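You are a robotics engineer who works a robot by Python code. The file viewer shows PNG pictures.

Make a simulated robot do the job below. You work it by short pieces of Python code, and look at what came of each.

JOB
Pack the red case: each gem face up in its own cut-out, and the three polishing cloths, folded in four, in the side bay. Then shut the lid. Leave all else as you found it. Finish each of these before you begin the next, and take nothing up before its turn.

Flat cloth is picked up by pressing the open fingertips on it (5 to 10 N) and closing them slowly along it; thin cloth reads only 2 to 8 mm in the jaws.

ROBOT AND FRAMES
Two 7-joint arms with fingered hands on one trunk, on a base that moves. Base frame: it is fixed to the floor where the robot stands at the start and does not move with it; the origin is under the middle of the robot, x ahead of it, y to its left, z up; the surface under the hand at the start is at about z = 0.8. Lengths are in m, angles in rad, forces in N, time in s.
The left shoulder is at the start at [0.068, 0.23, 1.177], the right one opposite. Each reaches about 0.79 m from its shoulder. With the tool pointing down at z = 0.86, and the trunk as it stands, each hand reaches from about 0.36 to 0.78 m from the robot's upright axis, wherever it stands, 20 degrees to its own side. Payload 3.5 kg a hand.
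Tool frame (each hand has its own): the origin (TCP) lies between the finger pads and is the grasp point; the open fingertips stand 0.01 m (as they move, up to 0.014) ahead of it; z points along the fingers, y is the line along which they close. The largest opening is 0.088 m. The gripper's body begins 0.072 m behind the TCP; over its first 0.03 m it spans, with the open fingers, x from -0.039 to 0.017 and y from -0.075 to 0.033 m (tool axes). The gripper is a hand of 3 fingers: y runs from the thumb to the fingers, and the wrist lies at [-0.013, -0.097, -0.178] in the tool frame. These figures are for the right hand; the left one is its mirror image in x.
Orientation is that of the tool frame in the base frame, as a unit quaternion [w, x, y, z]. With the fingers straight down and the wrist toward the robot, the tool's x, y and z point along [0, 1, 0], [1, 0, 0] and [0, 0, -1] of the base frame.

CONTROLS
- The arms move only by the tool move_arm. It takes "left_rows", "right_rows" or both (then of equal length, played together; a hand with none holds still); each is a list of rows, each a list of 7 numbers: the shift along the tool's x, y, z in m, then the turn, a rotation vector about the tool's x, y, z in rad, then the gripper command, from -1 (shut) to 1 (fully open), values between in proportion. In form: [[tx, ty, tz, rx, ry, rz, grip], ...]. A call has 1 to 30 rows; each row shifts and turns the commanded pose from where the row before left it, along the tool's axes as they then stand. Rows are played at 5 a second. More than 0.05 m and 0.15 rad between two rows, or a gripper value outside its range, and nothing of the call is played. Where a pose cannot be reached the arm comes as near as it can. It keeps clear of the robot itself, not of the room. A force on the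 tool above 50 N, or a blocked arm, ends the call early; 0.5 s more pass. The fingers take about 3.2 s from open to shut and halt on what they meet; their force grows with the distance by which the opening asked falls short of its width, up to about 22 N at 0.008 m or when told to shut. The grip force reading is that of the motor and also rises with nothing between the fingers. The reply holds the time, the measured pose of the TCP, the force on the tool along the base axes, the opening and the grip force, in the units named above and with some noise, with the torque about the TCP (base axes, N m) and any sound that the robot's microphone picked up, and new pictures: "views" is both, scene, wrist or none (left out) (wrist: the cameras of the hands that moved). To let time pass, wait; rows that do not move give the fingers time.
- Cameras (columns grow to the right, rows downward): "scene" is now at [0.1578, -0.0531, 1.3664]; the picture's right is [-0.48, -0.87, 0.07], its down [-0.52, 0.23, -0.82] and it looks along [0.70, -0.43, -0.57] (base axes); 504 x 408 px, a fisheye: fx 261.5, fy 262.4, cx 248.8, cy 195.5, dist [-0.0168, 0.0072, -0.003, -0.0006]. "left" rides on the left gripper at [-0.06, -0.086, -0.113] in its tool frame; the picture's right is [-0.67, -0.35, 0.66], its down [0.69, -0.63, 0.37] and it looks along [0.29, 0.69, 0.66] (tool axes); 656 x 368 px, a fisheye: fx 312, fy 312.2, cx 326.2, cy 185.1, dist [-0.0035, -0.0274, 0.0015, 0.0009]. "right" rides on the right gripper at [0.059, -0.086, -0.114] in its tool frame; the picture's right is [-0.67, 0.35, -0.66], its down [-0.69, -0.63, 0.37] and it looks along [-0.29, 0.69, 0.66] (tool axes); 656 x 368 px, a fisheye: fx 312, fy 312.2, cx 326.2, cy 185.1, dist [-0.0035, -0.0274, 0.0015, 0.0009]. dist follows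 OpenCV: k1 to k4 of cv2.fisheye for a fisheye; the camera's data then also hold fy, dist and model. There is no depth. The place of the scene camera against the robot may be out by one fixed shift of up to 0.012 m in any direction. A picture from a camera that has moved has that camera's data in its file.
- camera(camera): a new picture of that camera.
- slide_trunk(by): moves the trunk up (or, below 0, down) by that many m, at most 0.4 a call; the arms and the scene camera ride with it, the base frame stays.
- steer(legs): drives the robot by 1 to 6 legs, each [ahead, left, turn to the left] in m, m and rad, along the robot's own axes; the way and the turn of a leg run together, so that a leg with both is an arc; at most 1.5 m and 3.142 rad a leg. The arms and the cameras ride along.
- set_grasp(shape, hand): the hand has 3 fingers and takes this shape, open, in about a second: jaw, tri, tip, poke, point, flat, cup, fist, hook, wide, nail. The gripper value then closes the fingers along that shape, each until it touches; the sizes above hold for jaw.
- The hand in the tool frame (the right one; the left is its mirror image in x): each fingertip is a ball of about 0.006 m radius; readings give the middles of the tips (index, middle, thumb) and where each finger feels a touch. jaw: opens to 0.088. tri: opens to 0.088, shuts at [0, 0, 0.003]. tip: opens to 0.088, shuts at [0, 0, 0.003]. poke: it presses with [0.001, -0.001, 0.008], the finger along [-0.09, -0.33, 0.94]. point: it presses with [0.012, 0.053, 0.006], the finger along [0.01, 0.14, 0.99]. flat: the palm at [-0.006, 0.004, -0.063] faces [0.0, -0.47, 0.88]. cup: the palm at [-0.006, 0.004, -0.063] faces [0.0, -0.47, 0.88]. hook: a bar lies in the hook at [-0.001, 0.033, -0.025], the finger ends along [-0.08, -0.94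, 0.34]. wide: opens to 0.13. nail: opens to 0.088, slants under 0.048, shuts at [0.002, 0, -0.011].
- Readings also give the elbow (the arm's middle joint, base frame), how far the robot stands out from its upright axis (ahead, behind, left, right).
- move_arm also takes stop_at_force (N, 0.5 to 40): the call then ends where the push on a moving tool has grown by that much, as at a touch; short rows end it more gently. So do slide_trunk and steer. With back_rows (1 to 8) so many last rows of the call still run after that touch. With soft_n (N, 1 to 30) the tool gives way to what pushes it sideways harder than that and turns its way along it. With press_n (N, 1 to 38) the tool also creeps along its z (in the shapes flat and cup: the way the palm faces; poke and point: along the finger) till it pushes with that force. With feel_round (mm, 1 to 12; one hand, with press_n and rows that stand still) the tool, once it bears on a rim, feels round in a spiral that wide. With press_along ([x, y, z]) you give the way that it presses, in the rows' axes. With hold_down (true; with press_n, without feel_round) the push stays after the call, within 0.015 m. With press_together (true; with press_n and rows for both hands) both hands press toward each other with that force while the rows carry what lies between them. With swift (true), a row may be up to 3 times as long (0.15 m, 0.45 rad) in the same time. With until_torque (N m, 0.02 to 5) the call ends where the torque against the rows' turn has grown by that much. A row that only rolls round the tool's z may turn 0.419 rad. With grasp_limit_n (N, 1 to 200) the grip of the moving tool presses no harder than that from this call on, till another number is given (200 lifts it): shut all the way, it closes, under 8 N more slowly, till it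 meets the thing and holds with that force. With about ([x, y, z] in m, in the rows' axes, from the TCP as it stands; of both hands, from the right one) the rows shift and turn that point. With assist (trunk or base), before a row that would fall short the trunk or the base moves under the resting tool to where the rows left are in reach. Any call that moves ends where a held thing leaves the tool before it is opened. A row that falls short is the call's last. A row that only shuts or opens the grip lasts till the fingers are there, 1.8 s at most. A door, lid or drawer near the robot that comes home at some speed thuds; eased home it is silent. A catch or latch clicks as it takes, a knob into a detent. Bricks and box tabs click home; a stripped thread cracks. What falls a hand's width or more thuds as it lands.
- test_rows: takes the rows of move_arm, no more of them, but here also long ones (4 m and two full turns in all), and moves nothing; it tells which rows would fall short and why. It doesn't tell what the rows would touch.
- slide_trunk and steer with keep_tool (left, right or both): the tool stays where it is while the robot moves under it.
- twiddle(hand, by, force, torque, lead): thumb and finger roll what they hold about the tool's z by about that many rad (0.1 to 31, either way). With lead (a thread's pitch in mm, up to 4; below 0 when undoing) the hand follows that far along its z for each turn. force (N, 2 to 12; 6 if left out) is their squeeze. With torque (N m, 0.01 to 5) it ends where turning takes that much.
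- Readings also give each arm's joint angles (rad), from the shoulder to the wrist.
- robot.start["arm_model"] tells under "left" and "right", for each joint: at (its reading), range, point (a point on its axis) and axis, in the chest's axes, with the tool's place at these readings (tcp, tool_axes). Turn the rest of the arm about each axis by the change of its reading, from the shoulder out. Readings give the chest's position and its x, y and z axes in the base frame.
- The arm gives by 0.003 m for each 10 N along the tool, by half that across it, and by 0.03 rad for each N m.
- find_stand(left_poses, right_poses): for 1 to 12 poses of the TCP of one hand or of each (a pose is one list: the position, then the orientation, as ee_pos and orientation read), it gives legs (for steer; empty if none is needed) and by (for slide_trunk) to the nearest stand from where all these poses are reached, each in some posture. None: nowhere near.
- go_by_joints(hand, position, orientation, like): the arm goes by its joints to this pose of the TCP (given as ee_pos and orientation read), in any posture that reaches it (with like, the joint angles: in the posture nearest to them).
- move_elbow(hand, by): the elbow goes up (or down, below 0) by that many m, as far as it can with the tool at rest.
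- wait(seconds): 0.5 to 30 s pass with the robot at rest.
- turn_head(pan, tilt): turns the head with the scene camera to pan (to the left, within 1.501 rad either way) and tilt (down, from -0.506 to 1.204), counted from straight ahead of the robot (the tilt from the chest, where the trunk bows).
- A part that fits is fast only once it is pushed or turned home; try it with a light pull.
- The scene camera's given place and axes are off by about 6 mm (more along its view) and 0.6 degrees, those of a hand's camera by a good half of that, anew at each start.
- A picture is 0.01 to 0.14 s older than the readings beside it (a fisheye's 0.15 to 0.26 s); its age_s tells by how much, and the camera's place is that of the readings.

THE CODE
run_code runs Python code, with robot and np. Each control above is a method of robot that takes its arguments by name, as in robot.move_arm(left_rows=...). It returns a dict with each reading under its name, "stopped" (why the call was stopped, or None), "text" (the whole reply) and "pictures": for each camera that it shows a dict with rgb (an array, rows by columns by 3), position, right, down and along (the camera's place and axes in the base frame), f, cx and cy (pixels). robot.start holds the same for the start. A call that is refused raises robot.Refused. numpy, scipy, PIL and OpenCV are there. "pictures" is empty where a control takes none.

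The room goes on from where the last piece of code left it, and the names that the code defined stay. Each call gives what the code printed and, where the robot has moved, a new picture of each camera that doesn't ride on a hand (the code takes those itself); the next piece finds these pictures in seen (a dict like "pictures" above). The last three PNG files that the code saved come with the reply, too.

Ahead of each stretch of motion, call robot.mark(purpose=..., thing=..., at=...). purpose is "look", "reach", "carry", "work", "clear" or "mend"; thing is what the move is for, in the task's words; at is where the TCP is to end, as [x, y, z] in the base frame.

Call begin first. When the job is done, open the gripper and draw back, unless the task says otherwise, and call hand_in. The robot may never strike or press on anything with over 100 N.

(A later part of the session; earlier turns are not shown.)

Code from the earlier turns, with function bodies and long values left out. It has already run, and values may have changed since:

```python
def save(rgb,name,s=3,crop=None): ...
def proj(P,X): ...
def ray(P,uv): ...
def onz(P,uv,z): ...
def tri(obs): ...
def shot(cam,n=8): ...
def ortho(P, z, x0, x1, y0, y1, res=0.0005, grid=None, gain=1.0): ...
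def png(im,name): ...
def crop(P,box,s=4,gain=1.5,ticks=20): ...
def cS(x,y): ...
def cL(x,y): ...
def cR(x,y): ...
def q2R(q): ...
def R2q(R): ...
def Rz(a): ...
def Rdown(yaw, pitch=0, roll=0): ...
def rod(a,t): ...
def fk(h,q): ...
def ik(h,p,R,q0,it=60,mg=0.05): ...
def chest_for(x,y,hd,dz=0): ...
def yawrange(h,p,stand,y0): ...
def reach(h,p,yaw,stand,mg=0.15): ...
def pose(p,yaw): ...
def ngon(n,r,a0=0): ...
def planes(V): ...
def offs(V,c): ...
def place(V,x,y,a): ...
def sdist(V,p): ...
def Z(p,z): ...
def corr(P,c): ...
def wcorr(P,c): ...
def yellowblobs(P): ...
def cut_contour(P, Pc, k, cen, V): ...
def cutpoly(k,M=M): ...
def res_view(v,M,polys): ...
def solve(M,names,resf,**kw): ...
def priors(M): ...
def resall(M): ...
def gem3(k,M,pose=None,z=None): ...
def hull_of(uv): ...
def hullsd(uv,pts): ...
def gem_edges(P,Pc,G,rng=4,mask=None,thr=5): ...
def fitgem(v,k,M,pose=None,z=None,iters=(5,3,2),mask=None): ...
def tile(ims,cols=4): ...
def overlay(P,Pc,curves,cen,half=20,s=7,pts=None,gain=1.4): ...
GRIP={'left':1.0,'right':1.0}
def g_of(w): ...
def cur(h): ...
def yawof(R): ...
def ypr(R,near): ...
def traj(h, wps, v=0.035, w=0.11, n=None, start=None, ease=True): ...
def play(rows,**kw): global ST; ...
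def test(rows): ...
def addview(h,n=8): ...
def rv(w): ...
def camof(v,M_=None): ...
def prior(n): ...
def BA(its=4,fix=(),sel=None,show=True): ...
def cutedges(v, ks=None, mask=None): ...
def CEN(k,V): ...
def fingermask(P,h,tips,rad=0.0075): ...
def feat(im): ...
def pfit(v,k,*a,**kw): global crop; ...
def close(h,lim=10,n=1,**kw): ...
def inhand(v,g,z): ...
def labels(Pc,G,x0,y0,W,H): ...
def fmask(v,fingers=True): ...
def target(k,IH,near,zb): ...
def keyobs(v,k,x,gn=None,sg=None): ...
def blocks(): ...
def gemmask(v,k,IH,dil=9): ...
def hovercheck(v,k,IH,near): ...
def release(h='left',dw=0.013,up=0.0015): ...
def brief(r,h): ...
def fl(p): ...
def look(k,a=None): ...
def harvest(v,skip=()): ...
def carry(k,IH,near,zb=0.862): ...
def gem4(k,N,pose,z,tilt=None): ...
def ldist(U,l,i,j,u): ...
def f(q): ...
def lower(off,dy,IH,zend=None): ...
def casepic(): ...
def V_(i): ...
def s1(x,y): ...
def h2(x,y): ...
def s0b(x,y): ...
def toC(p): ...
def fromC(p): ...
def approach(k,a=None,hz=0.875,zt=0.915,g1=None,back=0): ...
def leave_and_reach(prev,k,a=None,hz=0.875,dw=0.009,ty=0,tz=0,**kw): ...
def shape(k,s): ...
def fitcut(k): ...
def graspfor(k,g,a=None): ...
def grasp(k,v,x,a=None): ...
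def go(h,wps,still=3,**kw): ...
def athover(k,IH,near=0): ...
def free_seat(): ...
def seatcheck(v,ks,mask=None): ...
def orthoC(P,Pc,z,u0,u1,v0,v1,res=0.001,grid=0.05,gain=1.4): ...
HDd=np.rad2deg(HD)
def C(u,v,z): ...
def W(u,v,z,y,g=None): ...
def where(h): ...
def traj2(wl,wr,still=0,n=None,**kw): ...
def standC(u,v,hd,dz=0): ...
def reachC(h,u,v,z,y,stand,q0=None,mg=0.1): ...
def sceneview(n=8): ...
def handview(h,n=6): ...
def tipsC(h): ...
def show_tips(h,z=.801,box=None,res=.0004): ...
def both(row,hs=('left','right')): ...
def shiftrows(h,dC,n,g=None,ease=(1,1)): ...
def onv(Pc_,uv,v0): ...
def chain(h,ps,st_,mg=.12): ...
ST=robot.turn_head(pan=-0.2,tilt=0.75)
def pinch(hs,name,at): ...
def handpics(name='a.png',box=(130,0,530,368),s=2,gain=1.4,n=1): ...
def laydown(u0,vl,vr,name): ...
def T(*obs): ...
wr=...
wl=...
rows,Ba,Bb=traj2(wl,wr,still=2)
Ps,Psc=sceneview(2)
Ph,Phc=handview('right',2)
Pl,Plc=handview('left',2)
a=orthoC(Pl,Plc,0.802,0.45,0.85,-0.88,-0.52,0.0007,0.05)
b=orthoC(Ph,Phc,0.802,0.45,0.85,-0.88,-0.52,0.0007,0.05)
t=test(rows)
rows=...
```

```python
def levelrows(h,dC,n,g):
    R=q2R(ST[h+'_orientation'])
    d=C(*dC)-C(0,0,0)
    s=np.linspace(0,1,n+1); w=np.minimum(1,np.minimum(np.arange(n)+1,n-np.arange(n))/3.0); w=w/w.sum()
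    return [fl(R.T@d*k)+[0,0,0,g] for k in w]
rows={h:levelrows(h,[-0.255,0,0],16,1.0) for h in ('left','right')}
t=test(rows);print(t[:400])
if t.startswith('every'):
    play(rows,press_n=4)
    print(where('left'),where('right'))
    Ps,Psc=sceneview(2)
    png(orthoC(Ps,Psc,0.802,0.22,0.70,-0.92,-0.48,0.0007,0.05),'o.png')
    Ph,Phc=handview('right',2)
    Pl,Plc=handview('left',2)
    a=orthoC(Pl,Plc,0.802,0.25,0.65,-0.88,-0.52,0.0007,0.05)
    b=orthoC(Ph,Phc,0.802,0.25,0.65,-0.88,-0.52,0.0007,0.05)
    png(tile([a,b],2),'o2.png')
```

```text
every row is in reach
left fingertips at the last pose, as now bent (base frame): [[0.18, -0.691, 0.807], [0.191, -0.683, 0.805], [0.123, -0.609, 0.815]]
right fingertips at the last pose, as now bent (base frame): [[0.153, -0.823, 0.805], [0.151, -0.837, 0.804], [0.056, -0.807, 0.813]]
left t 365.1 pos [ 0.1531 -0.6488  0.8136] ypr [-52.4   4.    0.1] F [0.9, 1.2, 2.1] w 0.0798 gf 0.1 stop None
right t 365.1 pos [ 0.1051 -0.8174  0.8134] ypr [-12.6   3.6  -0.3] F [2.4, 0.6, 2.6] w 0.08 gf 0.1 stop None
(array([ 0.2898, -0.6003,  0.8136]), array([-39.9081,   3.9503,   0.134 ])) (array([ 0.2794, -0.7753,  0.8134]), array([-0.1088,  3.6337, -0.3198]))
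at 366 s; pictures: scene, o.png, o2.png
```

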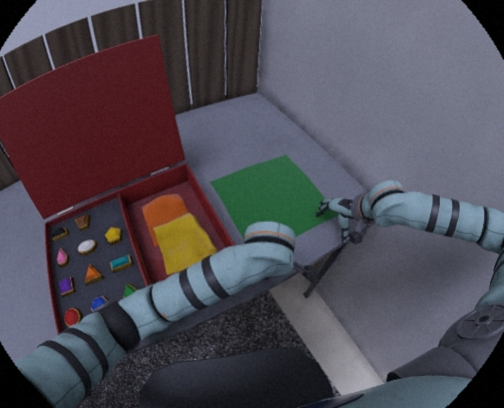

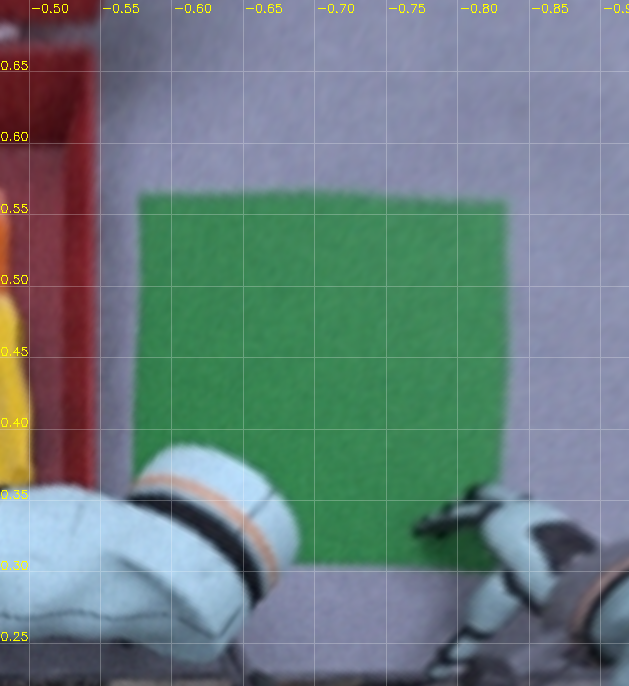

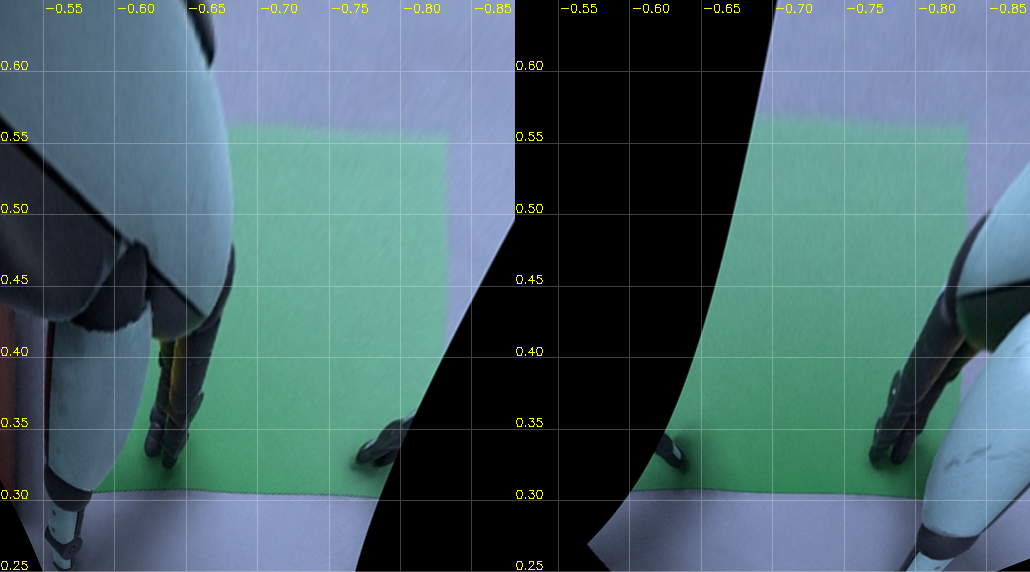

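```python
robot.mark(purpose='reach',thing='green cloth',at=fl(C(0.431,-0.805,0.816)))
wl=[W(0.296,-0.601,0.835,(-38,3,0),1.0),W(0.37,-0.604,0.848,(-20,1,0),1.0),W(0.430,-0.603,0.836,(-7,-0.7,0),1.0),W(0.436,-0.603,0.816,(-6,-0.7,0),1.0)]
wr=[W(0.285,-0.777,0.835,(0,3,0),1.0),W(0.36,-0.792,0.848,(3,1,0),1.0),W(0.425,-0.804,0.836,(6,-0.7,0),1.0),W(0.431,-0.805,0.816,(6,-0.7,0),1.0)]
rows,Ba,Bb=traj2(wl,wr,v=0.025)
t=test(rows);print(t[:60])
if t.startswith('every'):
    play(rows)
    pinch(['left','right'],'green cloth',C(0.431,-0.805,0.81))
    Ph,Phc=handview('right',1)
    Pl,Plc=handview('left',1)
    png(tile([crop(Pl,(150,60,520,368),2),crop(Ph,(136,60,506,368),2)],2),'h.png')
    Ps,Psc=sceneview(2)
    png(crop(Ps,(160,100,400,300),4),'s.png')
```

```text
every row is in reach
left fingertips at the last pose, as n
left t 369.0 pos [ 0.2956 -0.6832  0.8137] ypr [-18.7  -0.3   0.2] F [-1.2, 0.5, -0.3] w 0.0796 gf 0.0 stop None
right t 369.0 pos [ 0.2459 -0.8799  0.8137] ypr [-6.6 -0.3  0.3] F [0.4, 0.8, -0.7] w 0.0807 gf 0.2 stop None
left t 370.2 pos [ 0.295  -0.6831  0.8084] ypr [-18.8  -1.1   0.1] F [-1.8, -0.5, 9.1] w 0.0791 gf 0.0 stop None
right t 370.2 pos [ 0.2462 -0.8793  0.8086] ypr [-6.6 -1.   0.2] F [0.0, 0.4, 7.6] w 0.0853 gf 0.1 stop None
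left t 374.9 pos [ 0.2958 -0.6824  0.8092] ypr [-18.7  -0.6   0.1] F [1.6, 0.8, 10.3] w 0.0237 gf 1.3 stop None
right t 374.9 pos [ 0.2476 -0.8789  0.8095] ypr [-6.6 -0.8  0.2] F [2.7, 0.4, 9.2] w 0.0196 gf 1.0 stop None
left t 376.0 pos [ 0.2951 -0.6828  0.8084] ypr [-18.7  -0.5   0.1] F [-1.0, -0.1, 4.4] w 0.0108 gf 22.3 stop None
right t 376.0 pos [ 0.2463 -0.8784  0.8086] ypr [-6.6 -0.6  0.3] F [-0.1, 2.0, 5.8] w 0.0092 gf 22.0 stop None
[[[-0.0044, 0.0073, 0.0011], [0.0089, 0.0088, 0.0007], [-0.0019, -0.0034, -0.0012]], [[0.0029, 0.0057, 0.0021], [-0.0103, 0.0087, 0.0012], [-0.0004, -0.006, 0.0008]]]
at 377 s; pictures: scene, h.png, s.png
```

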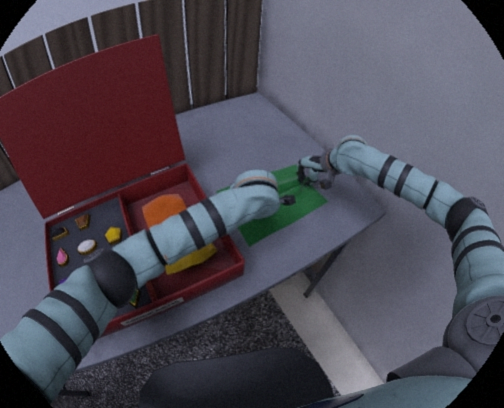

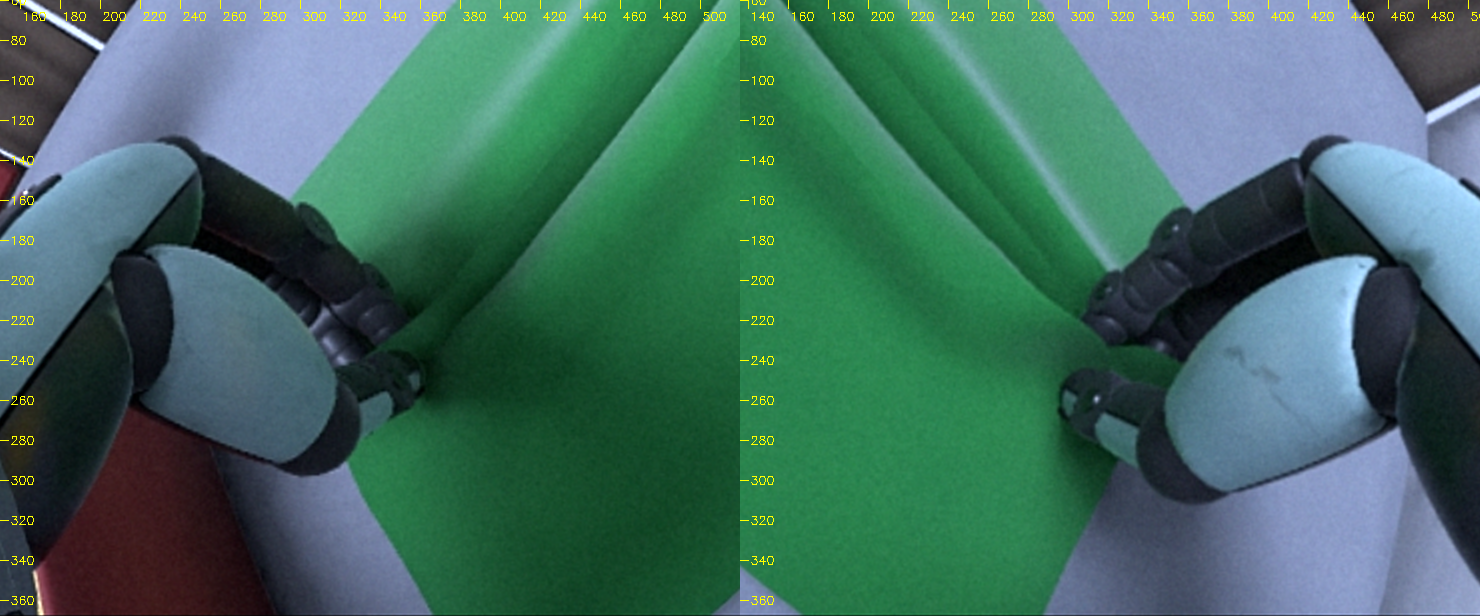

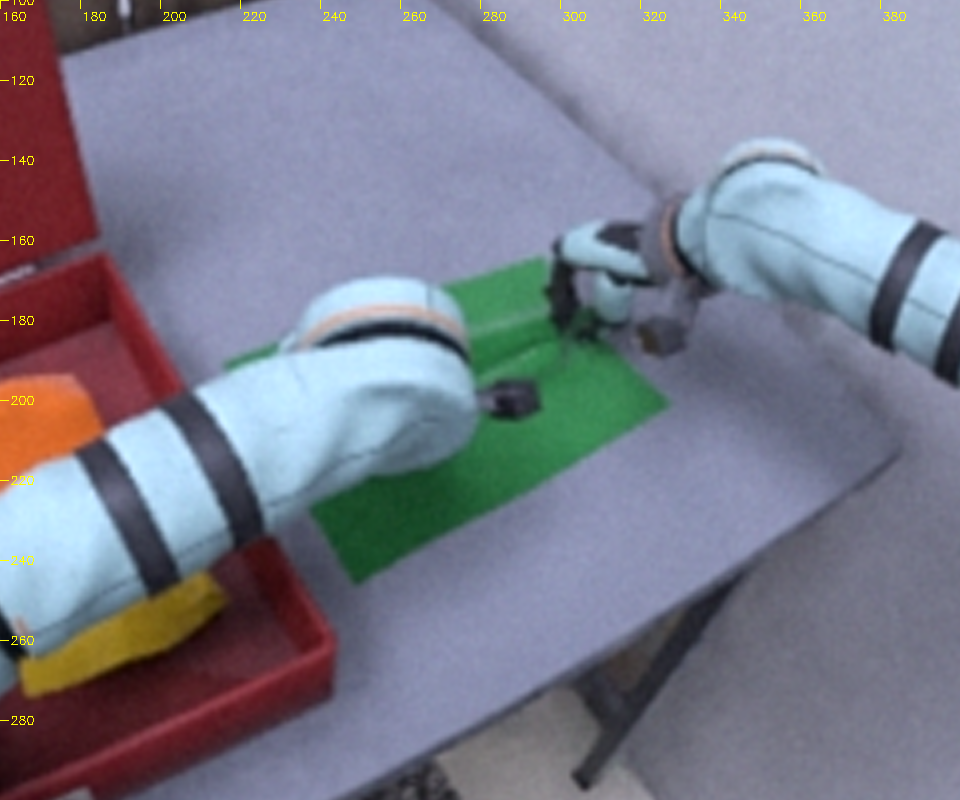

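```python
Ph,Phc=handview('right',4)
Pl,Plc=handview('left',4)
Ps,Psc=sceneview(4)
a=orthoC(Pl,Plc,0.804,0.30,0.58,-0.88,-0.52,0.0005,0.05)
b=orthoC(Ph,Phc,0.804,0.30,0.58,-0.88,-0.52,0.0005,0.05)
c=orthoC(Ps,Psc,0.804,0.30,0.58,-0.88,-0.52,0.0005,0.05)
png(tile([a,b,c,c*0],2),'o.png')
png(crop(Pl,(0,0,656,368),2),'l.png')
png(crop(Ph,(0,0,656,368),2),'r.png')
print(ST['text'][-1500:])
```

```text
time_s: 376.0
left_ee_pos: [0.2951, -0.6828, 0.8084]
left_orientation: [0.003, 0.813, 0.583, 0.003]
left_force: [-1.0, -0.1, 4.4]
left_mean force: [-1.09, 0.24, 4.04]
left_ft_torque: [-0.11, -0.08, -0.02]
left_grip_width: 0.0108
left_gripper_force: 22.3
left_shape: jaw
left_fingertips: [[-0.0044, 0.0073, 0.0011], [0.0089, 0.0088, 0.0007], [-0.0019, -0.0034, -0.0012]]
left_joint angles: [1.129, -0.019, -1.0, 1.148, 0.761, -1.848, 1.99]
left_elbow: [0.232, -0.353, 0.985]
right_ee_pos: [0.2463, -0.8784, 0.8086]
right_orientation: [0.002, 0.747, 0.665, 0.005]
right_force: [-0.1, 2.0, 5.8]
right_mean force: [-0.1, 1.44, 5.54]
right_ft_torque: [0.04, -0.14, -0.12]
right_grip_width: 0.0092
right_gripper_force: 22.0
right_shape: jaw
right_fingertips: [[0.0029, 0.0057, 0.0021], [-0.0103, 0.0087, 0.0012], [-0.0004, -0.006, 0.0008]]
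right_joint angles: [0.871, 1.049, -0.906, 1.457, 1.379, -0.841, 0.384]
right_elbow: [-0.132, -0.852, 1.049]
left joints allow a turn about the tool's z of: [2.094, -0.524]
right joints allow a turn about the tool's z of: [2.443, -1.222]
trunk travel left (down, up): [-0.228, 0.227]
robot x, y, heading: [-0.1101, -0.3321, -0.538]
stands out: [0.63, 0.25, 0.31, 0.53]
chest position: [-0.1016, -0.3371, 1.1533]
chest axes: [[0.8535, -0.5027, -0.1374], [0.5076, 0.8616, 0.0002], [0.1183, -0.0699, 0.9905]]
head pan, tilt: [-0.201, 0.749]
at 377 s; pictures: o.png, l.png, r.png
```

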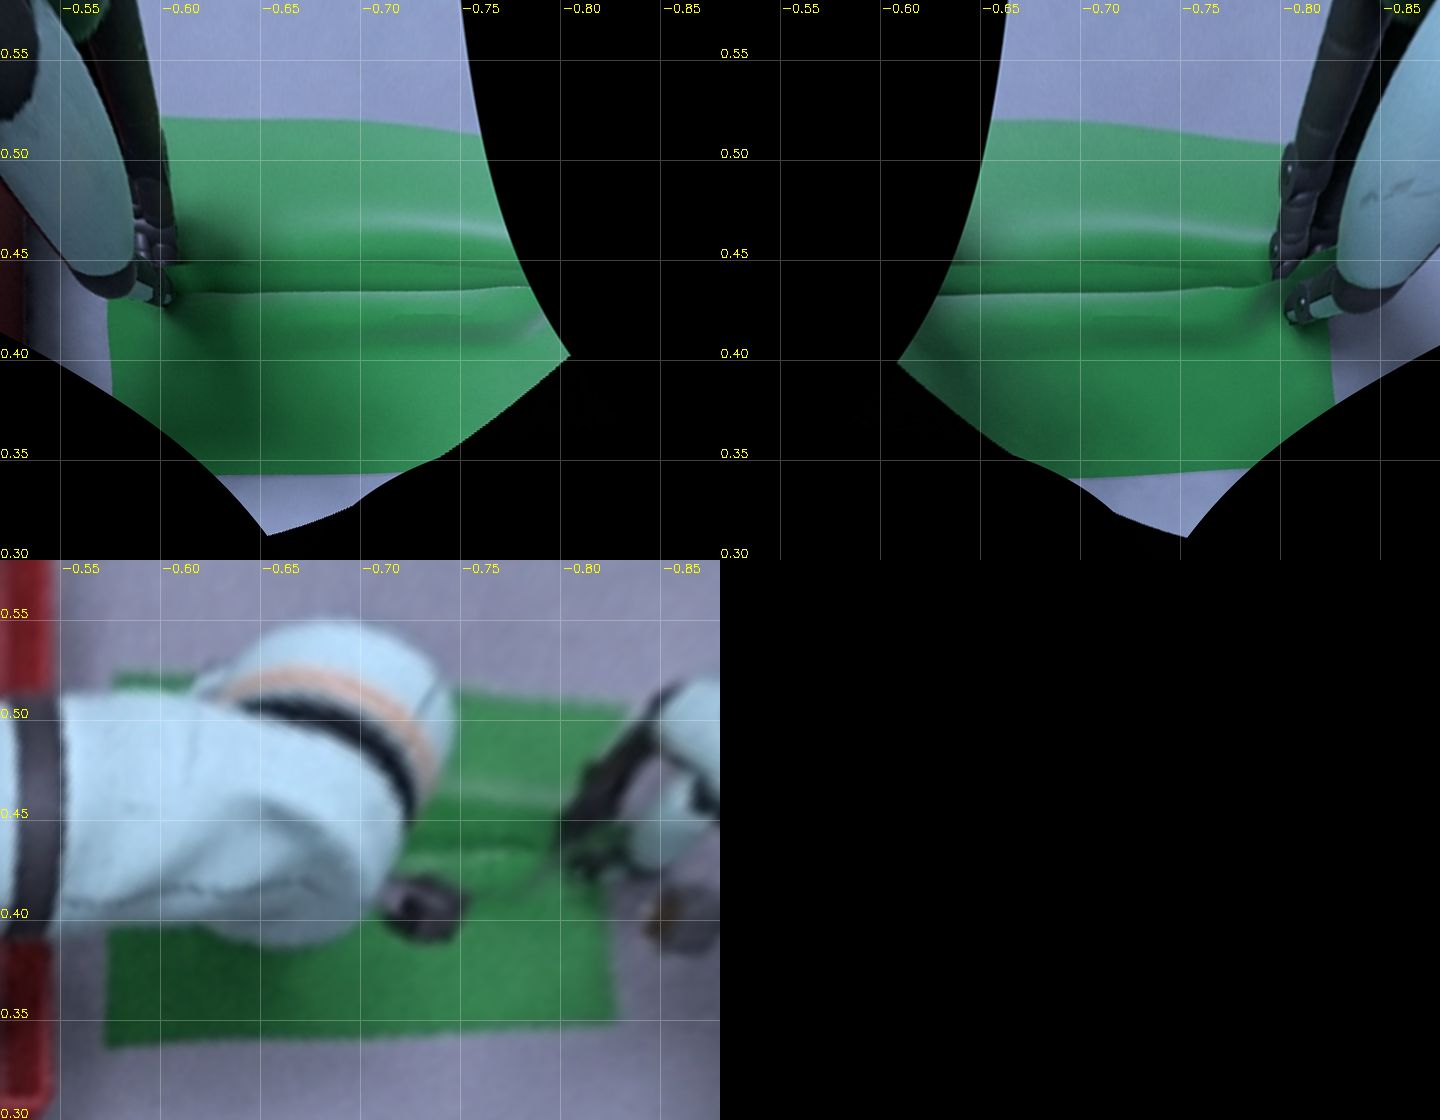

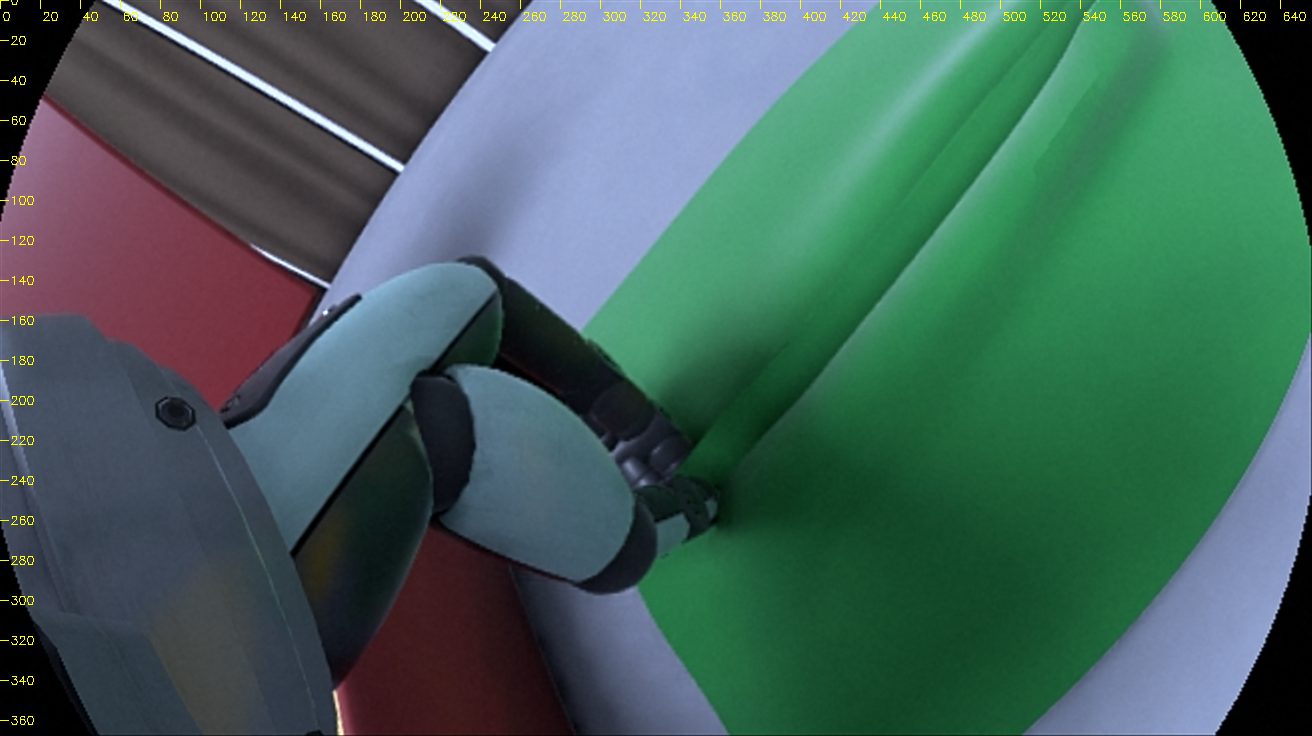

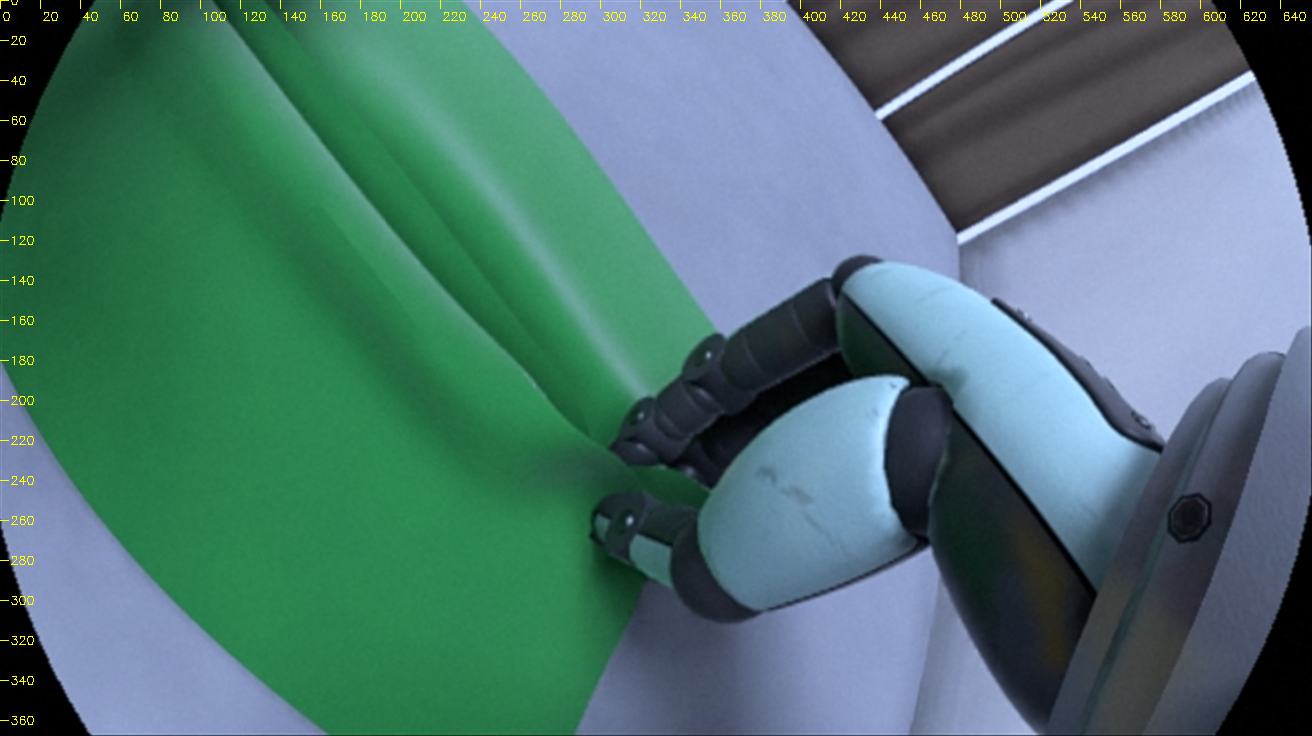

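```python
robot.mark(purpose='mend',thing='green cloth',at=fl(C(0.431,-0.805,0.81)))
play(both([[0,0,0,0,0,0,g] for g in (-0.6,-0.2,0.2,0.6,1.0)]+[[0,0,0,0,0,0,1.0]]),press_n=7)
Ph,Phc=handview('right',2)
Pl,Plc=handview('left',2)
Ps,Psc=sceneview(2)
a=orthoC(Pl,Plc,0.803,0.28,0.60,-0.88,-0.52,0.0006,0.05)
b=orthoC(Ph,Phc,0.803,0.28,0.60,-0.88,-0.52,0.0006,0.05)
c=orthoC(Ps,Psc,0.803,0.28,0.60,-0.88,-0.52,0.0006,0.05)
png(tile([a,b,c,c*0],2),'o.png')
png(tile([crop(Pl,(150,60,520,368),2),crop(Ph,(136,60,506,368),2)],2),'h.png')
print(where('left'),where('right'),ST['left_fingertips'],ST['right_fingertips'])
```

```text
left t 385.2 pos [ 0.2958 -0.6829  0.809 ] ypr [-18.7  -0.9   0.2] F [-0.3, 1.0, 8.2] w 0.0791 gf 0.1 stop None
right t 385.2 pos [ 0.2468 -0.8794  0.8088] ypr [-6.6 -0.8  0. ] F [0.7, 0.0, 6.6] w 0.0853 gf 0.1 stop None
(array([ 0.4365, -0.6027,  0.809 ]), array([-6.2211, -0.8659,  0.2248])) (array([ 0.4312, -0.8052,  0.8088]), array([ 5.8446, -0.8088,  0.047 ])) [[-0.0046, 0.0497, 0.0015], [0.0078, 0.0493, 0.0028], [-0.0006, -0.0474, 0.0007]] [[0.0049, 0.0489, 0.0034], [-0.0092, 0.0501, 0.0024], [-0.0001, -0.0502, 0.0006]]
at 386 s; pictures: scene, o.png, h.png
```

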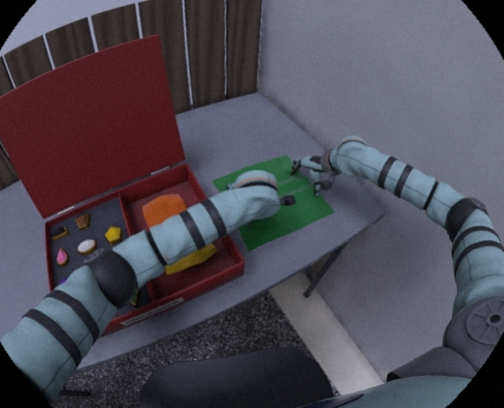

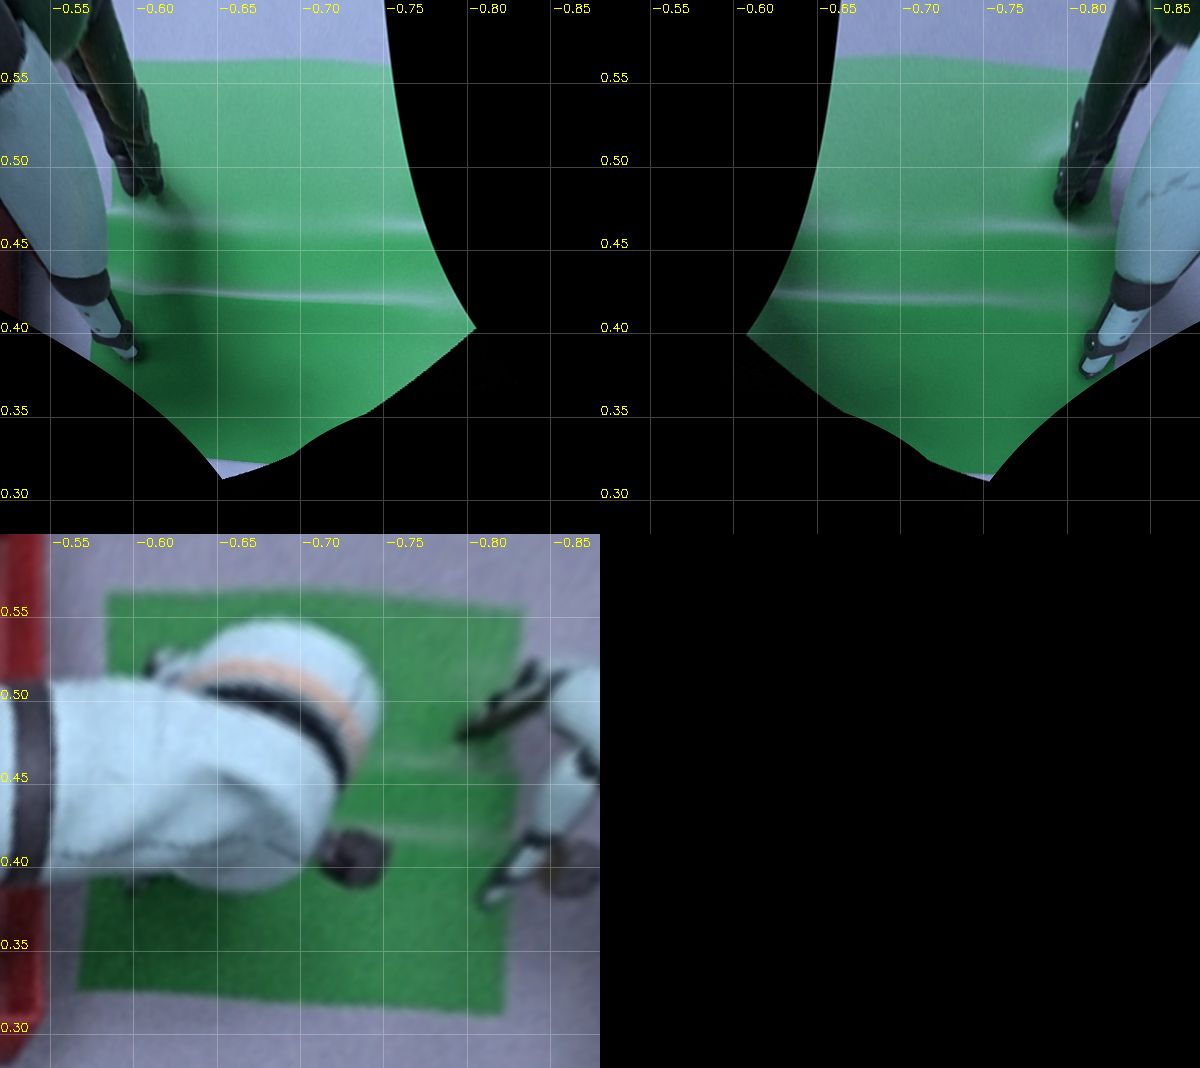

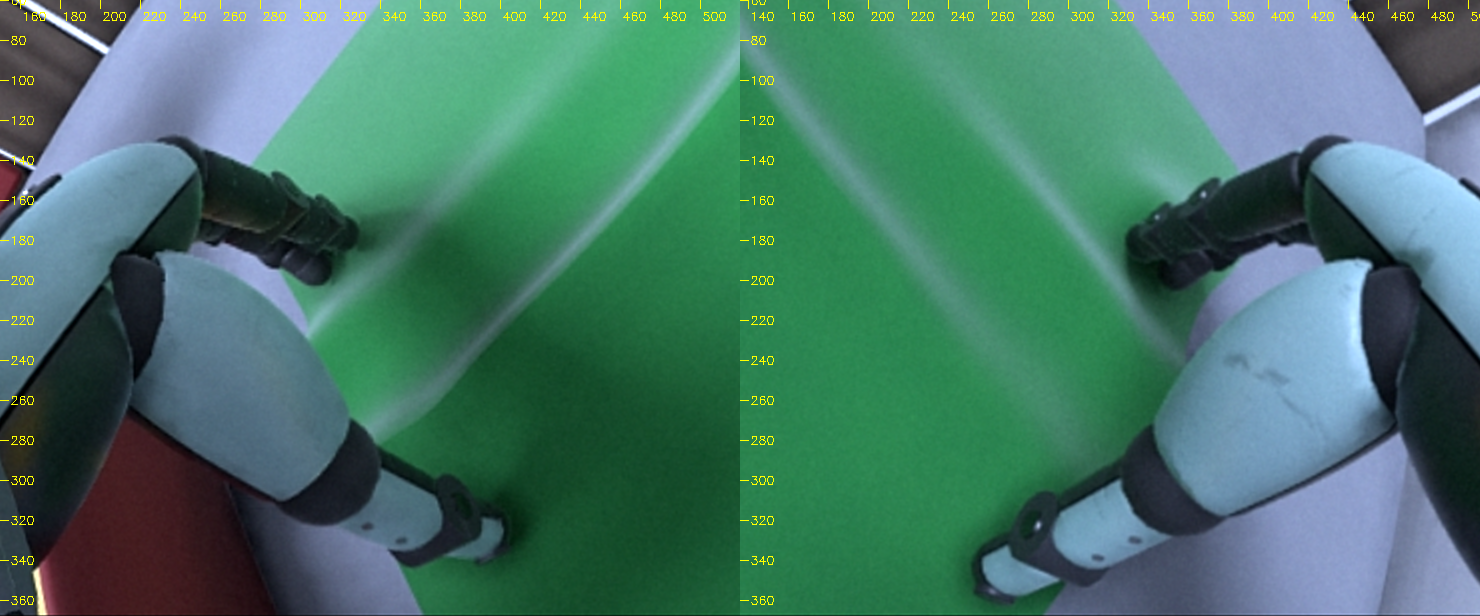

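```python
robot.mark(purpose='mend',thing='green cloth',at=fl(C(0.434,-0.797,0.826)))
GRIP['left']=GRIP['right']=1.0
rows,Ba,Bb=traj2([W(0.437,-0.603,0.826,(-6,-0.7,0),1.0),W(0.444,-0.612,0.829,(-8,-0.7,0),0.0)],[W(0.431,-0.805,0.826,(6,-0.7,0),1.0),W(0.434,-0.797,0.829,(3,-0.7,0),0.0)],n=5)
for h in rows: rows[h]=rows[h]+[[0,0,0,0,0,0,0.0]]
print(np.array(rows['left']).round(4))
play(rows)
print(where('left'),where('right'),ST['left_fingertips'],ST['right_fingertips'])
Ph,Phc=handview('right',2)
Pl,Plc=handview('left',2)
png(tile([crop(Pl,(150,60,520,368),2),crop(Ph,(136,60,506,368),2)],2),'h.png')
```

```text
[[ 0.      0.0001 -0.0053  0.001  -0.0013 -0.0021  1.    ]
 [-0.0001  0.0004 -0.0093  0.0017 -0.0022 -0.0017  1.    ]
 [-0.0016  0.0019 -0.004   0.0003 -0.0004  0.0061  0.8187]
 [-0.0046  0.0044 -0.0012  0.     -0.0002  0.0196  0.2546]
 [-0.002   0.002  -0.0001  0.     -0.0001  0.0091 -0.    ]
 [ 0.      0.      0.      0.      0.      0.      0.    ]]
left t 388.2 pos [ 0.3009 -0.6938  0.826 ] ypr [-20.1  -0.2  -0.5] F [-0.6, 3.1, -0.9] w 0.0458 gf 2.7 stop None
right t 388.2 pos [ 0.2509 -0.8724  0.8256] ypr [-9.5 -0.2  0.1] F [0.3, 0.2, -2.0] w 0.0465 gf 1.4 stop None
(array([ 0.4438, -0.6123,  0.826 ]), array([-7.6168, -0.1787, -0.5441])) (array([ 0.4337, -0.7975,  0.8256]), array([ 2.9983, -0.2356,  0.1009])) [[-0.0046, 0.0266, 0.0031], [0.009, 0.0282, 0.0029], [-0.0001, -0.0296, 0.0028]] [[0.0047, 0.0278, 0.0037], [-0.0091, 0.0276, 0.0038], [0.0006, -0.0305, 0.0027]]
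at 388 s; pictures: scene, h.png
```

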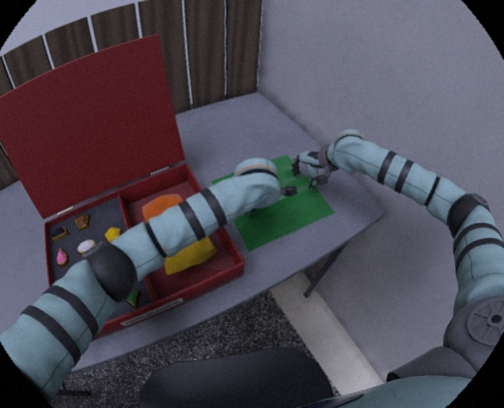

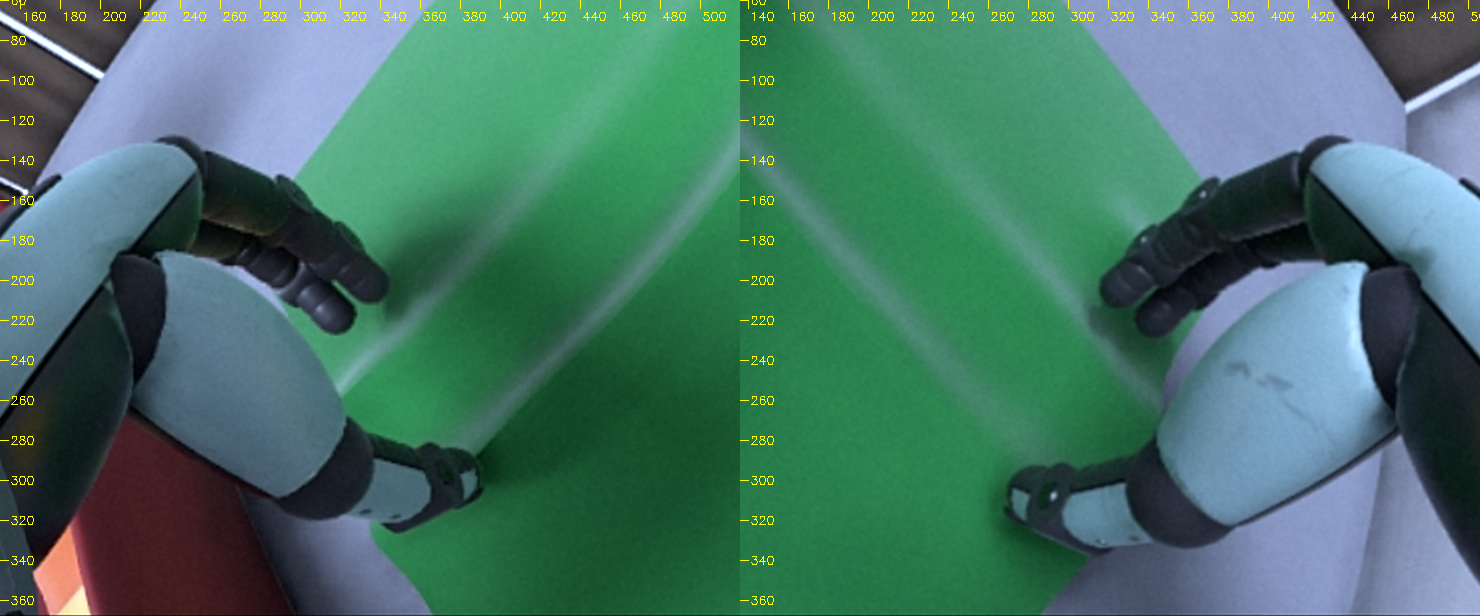

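```python
robot.mark(purpose='work',thing='green cloth',at=fl(C(0.434,-0.797,0.81)))
play(both([[0,0,0.006,0,0,0,0.0],[0,0,0.005,0,0,0,0.0]]))
play(both([[0,0,0.001,0,0,0,0.0]]+[[0,0,0,0,0,0,0.0]]*4),press_n=8)
play(both([[0,0,0,0,0,0,g] for g in (-0.25,-0.5)]),press_n=8)
Ph,Phc=handview('right',1)
Pl,Plc=handview('left',1)
png(tile([crop(Pl,(150,0,560,368),2),crop(Ph,(96,0,506,368),2)],2),'h.png')
```

```text
left t 389.0 pos [ 0.3013 -0.6935  0.8147] ypr [-20.1  -0.2  -0.5] F [-0.9, 1.3, -0.5] w 0.0437 gf 0.1 stop None
right t 389.0 pos [ 0.251  -0.8726  0.8146] ypr [-9.4 -0.2  0.1] F [1.0, 0.7, -0.6] w 0.0439 gf 0.0 stop None
left t 390.5 pos [ 0.3009 -0.6941  0.81  ] ypr [-20.2  -0.3  -0.6] F [0.1, 0.1, 8.5] w 0.0437 gf 0.0 stop None
right t 390.5 pos [ 0.2509 -0.8722  0.8099] ypr [-9.5 -0.4 -0. ] F [0.8, 1.0, 8.5] w 0.0442 gf 0.0 stop None
left t 392.4 pos [ 0.3005 -0.694   0.8088] ypr [-20.1  -0.5  -0.6] F [0.1, 0.3, 9.1] w 0.0136 gf 1.4 stop None
right t 392.4 pos [ 0.2517 -0.8719  0.8085] ypr [-9.5 -0.7 -0. ] F [1.9, -0.6, 11.5] w 0.0138 gf 1.1 stop None
at 393 s; pictures: scene, h.png
```

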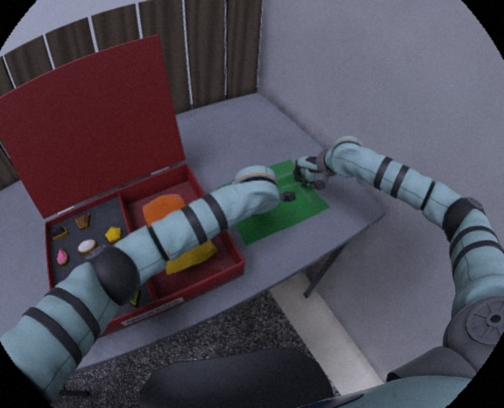

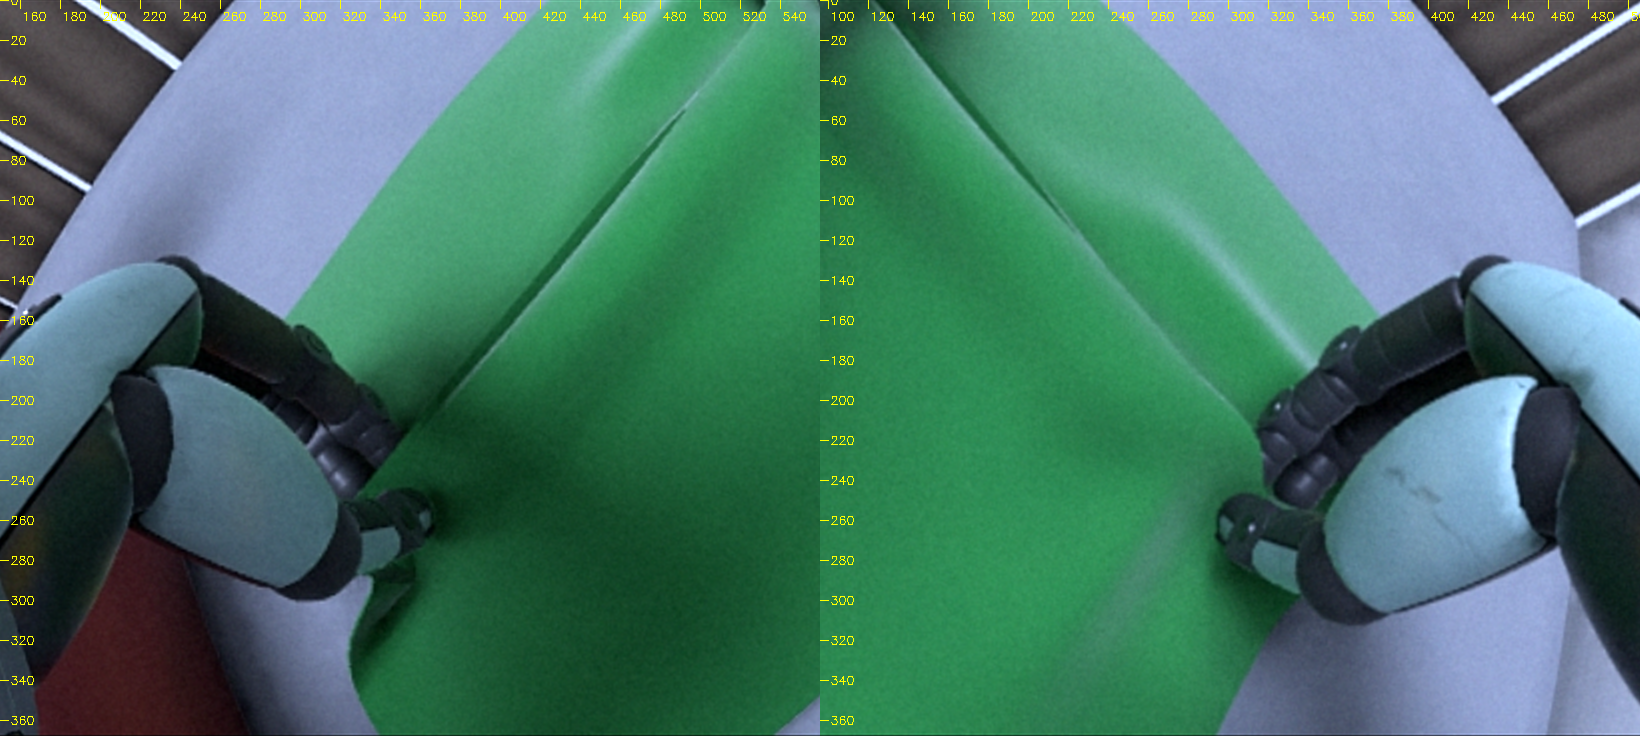

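```python
play(both([[0,0,0,0,0,0,-1.0]]*2),press_n=6)
GRIP['left']=GRIP['right']=-1.0
print(ST['left_fingertips'],ST['right_fingertips'])
robot.mark(purpose='work',thing='green cloth',at=fl(C(0.428,-0.797,0.85)))
rows,Ba,Bb=traj2([W(0.440,-0.612,0.85,(-8,2,0),-1.0)],[W(0.431,-0.797,0.85,(3,2,0),-1.0)],n=5,still=1)
play(rows)
Ph,Phc=handview('right',1)
Pl,Plc=handview('left',1)
png(tile([crop(Pl,(150,0,560,368),2),crop(Ph,(96,0,506,368),2)],2),'h.png')
Ps,Psc=sceneview(2)
png(crop(Ps,(160,100,400,300),4),'s.png')
```

```text
left t 393.9 pos [ 0.2998 -0.6942  0.8089] ypr [-20.2  -0.4  -0.7] F [-0.9, -1.8, 5.6] w 0.0076 gf 22.1 stop None
right t 393.9 pos [ 0.2511 -0.8711  0.8089] ypr [-9.4 -0.5  0. ] F [2.0, 2.5, 7.0] w 0.0062 gf 21.5 stop None
[[-0.001, 0.0066, 0.0022], [0.0083, 0.0057, 0.0015], [0.0, -0.0063, -0.0002]] [[0.001, 0.0062, 0.002], [-0.008, 0.0073, 0.002], [-0.0001, -0.0058, 0.0016]]
left t 395.5 pos [ 0.2982 -0.6929  0.848 ] ypr [-20.5   2.    0.4] F [-1.4, 0.0, -0.9] w 0.0018 gf 21.8 stop None
right t 395.5 pos [ 0.2485 -0.8725  0.8466] ypr [-9.5  2.2 -0.1] F [0.1, 0.4, -1.8] w 0.003 gf 22.1 stop None
at 396 s; pictures: scene, h.png, s.png
```

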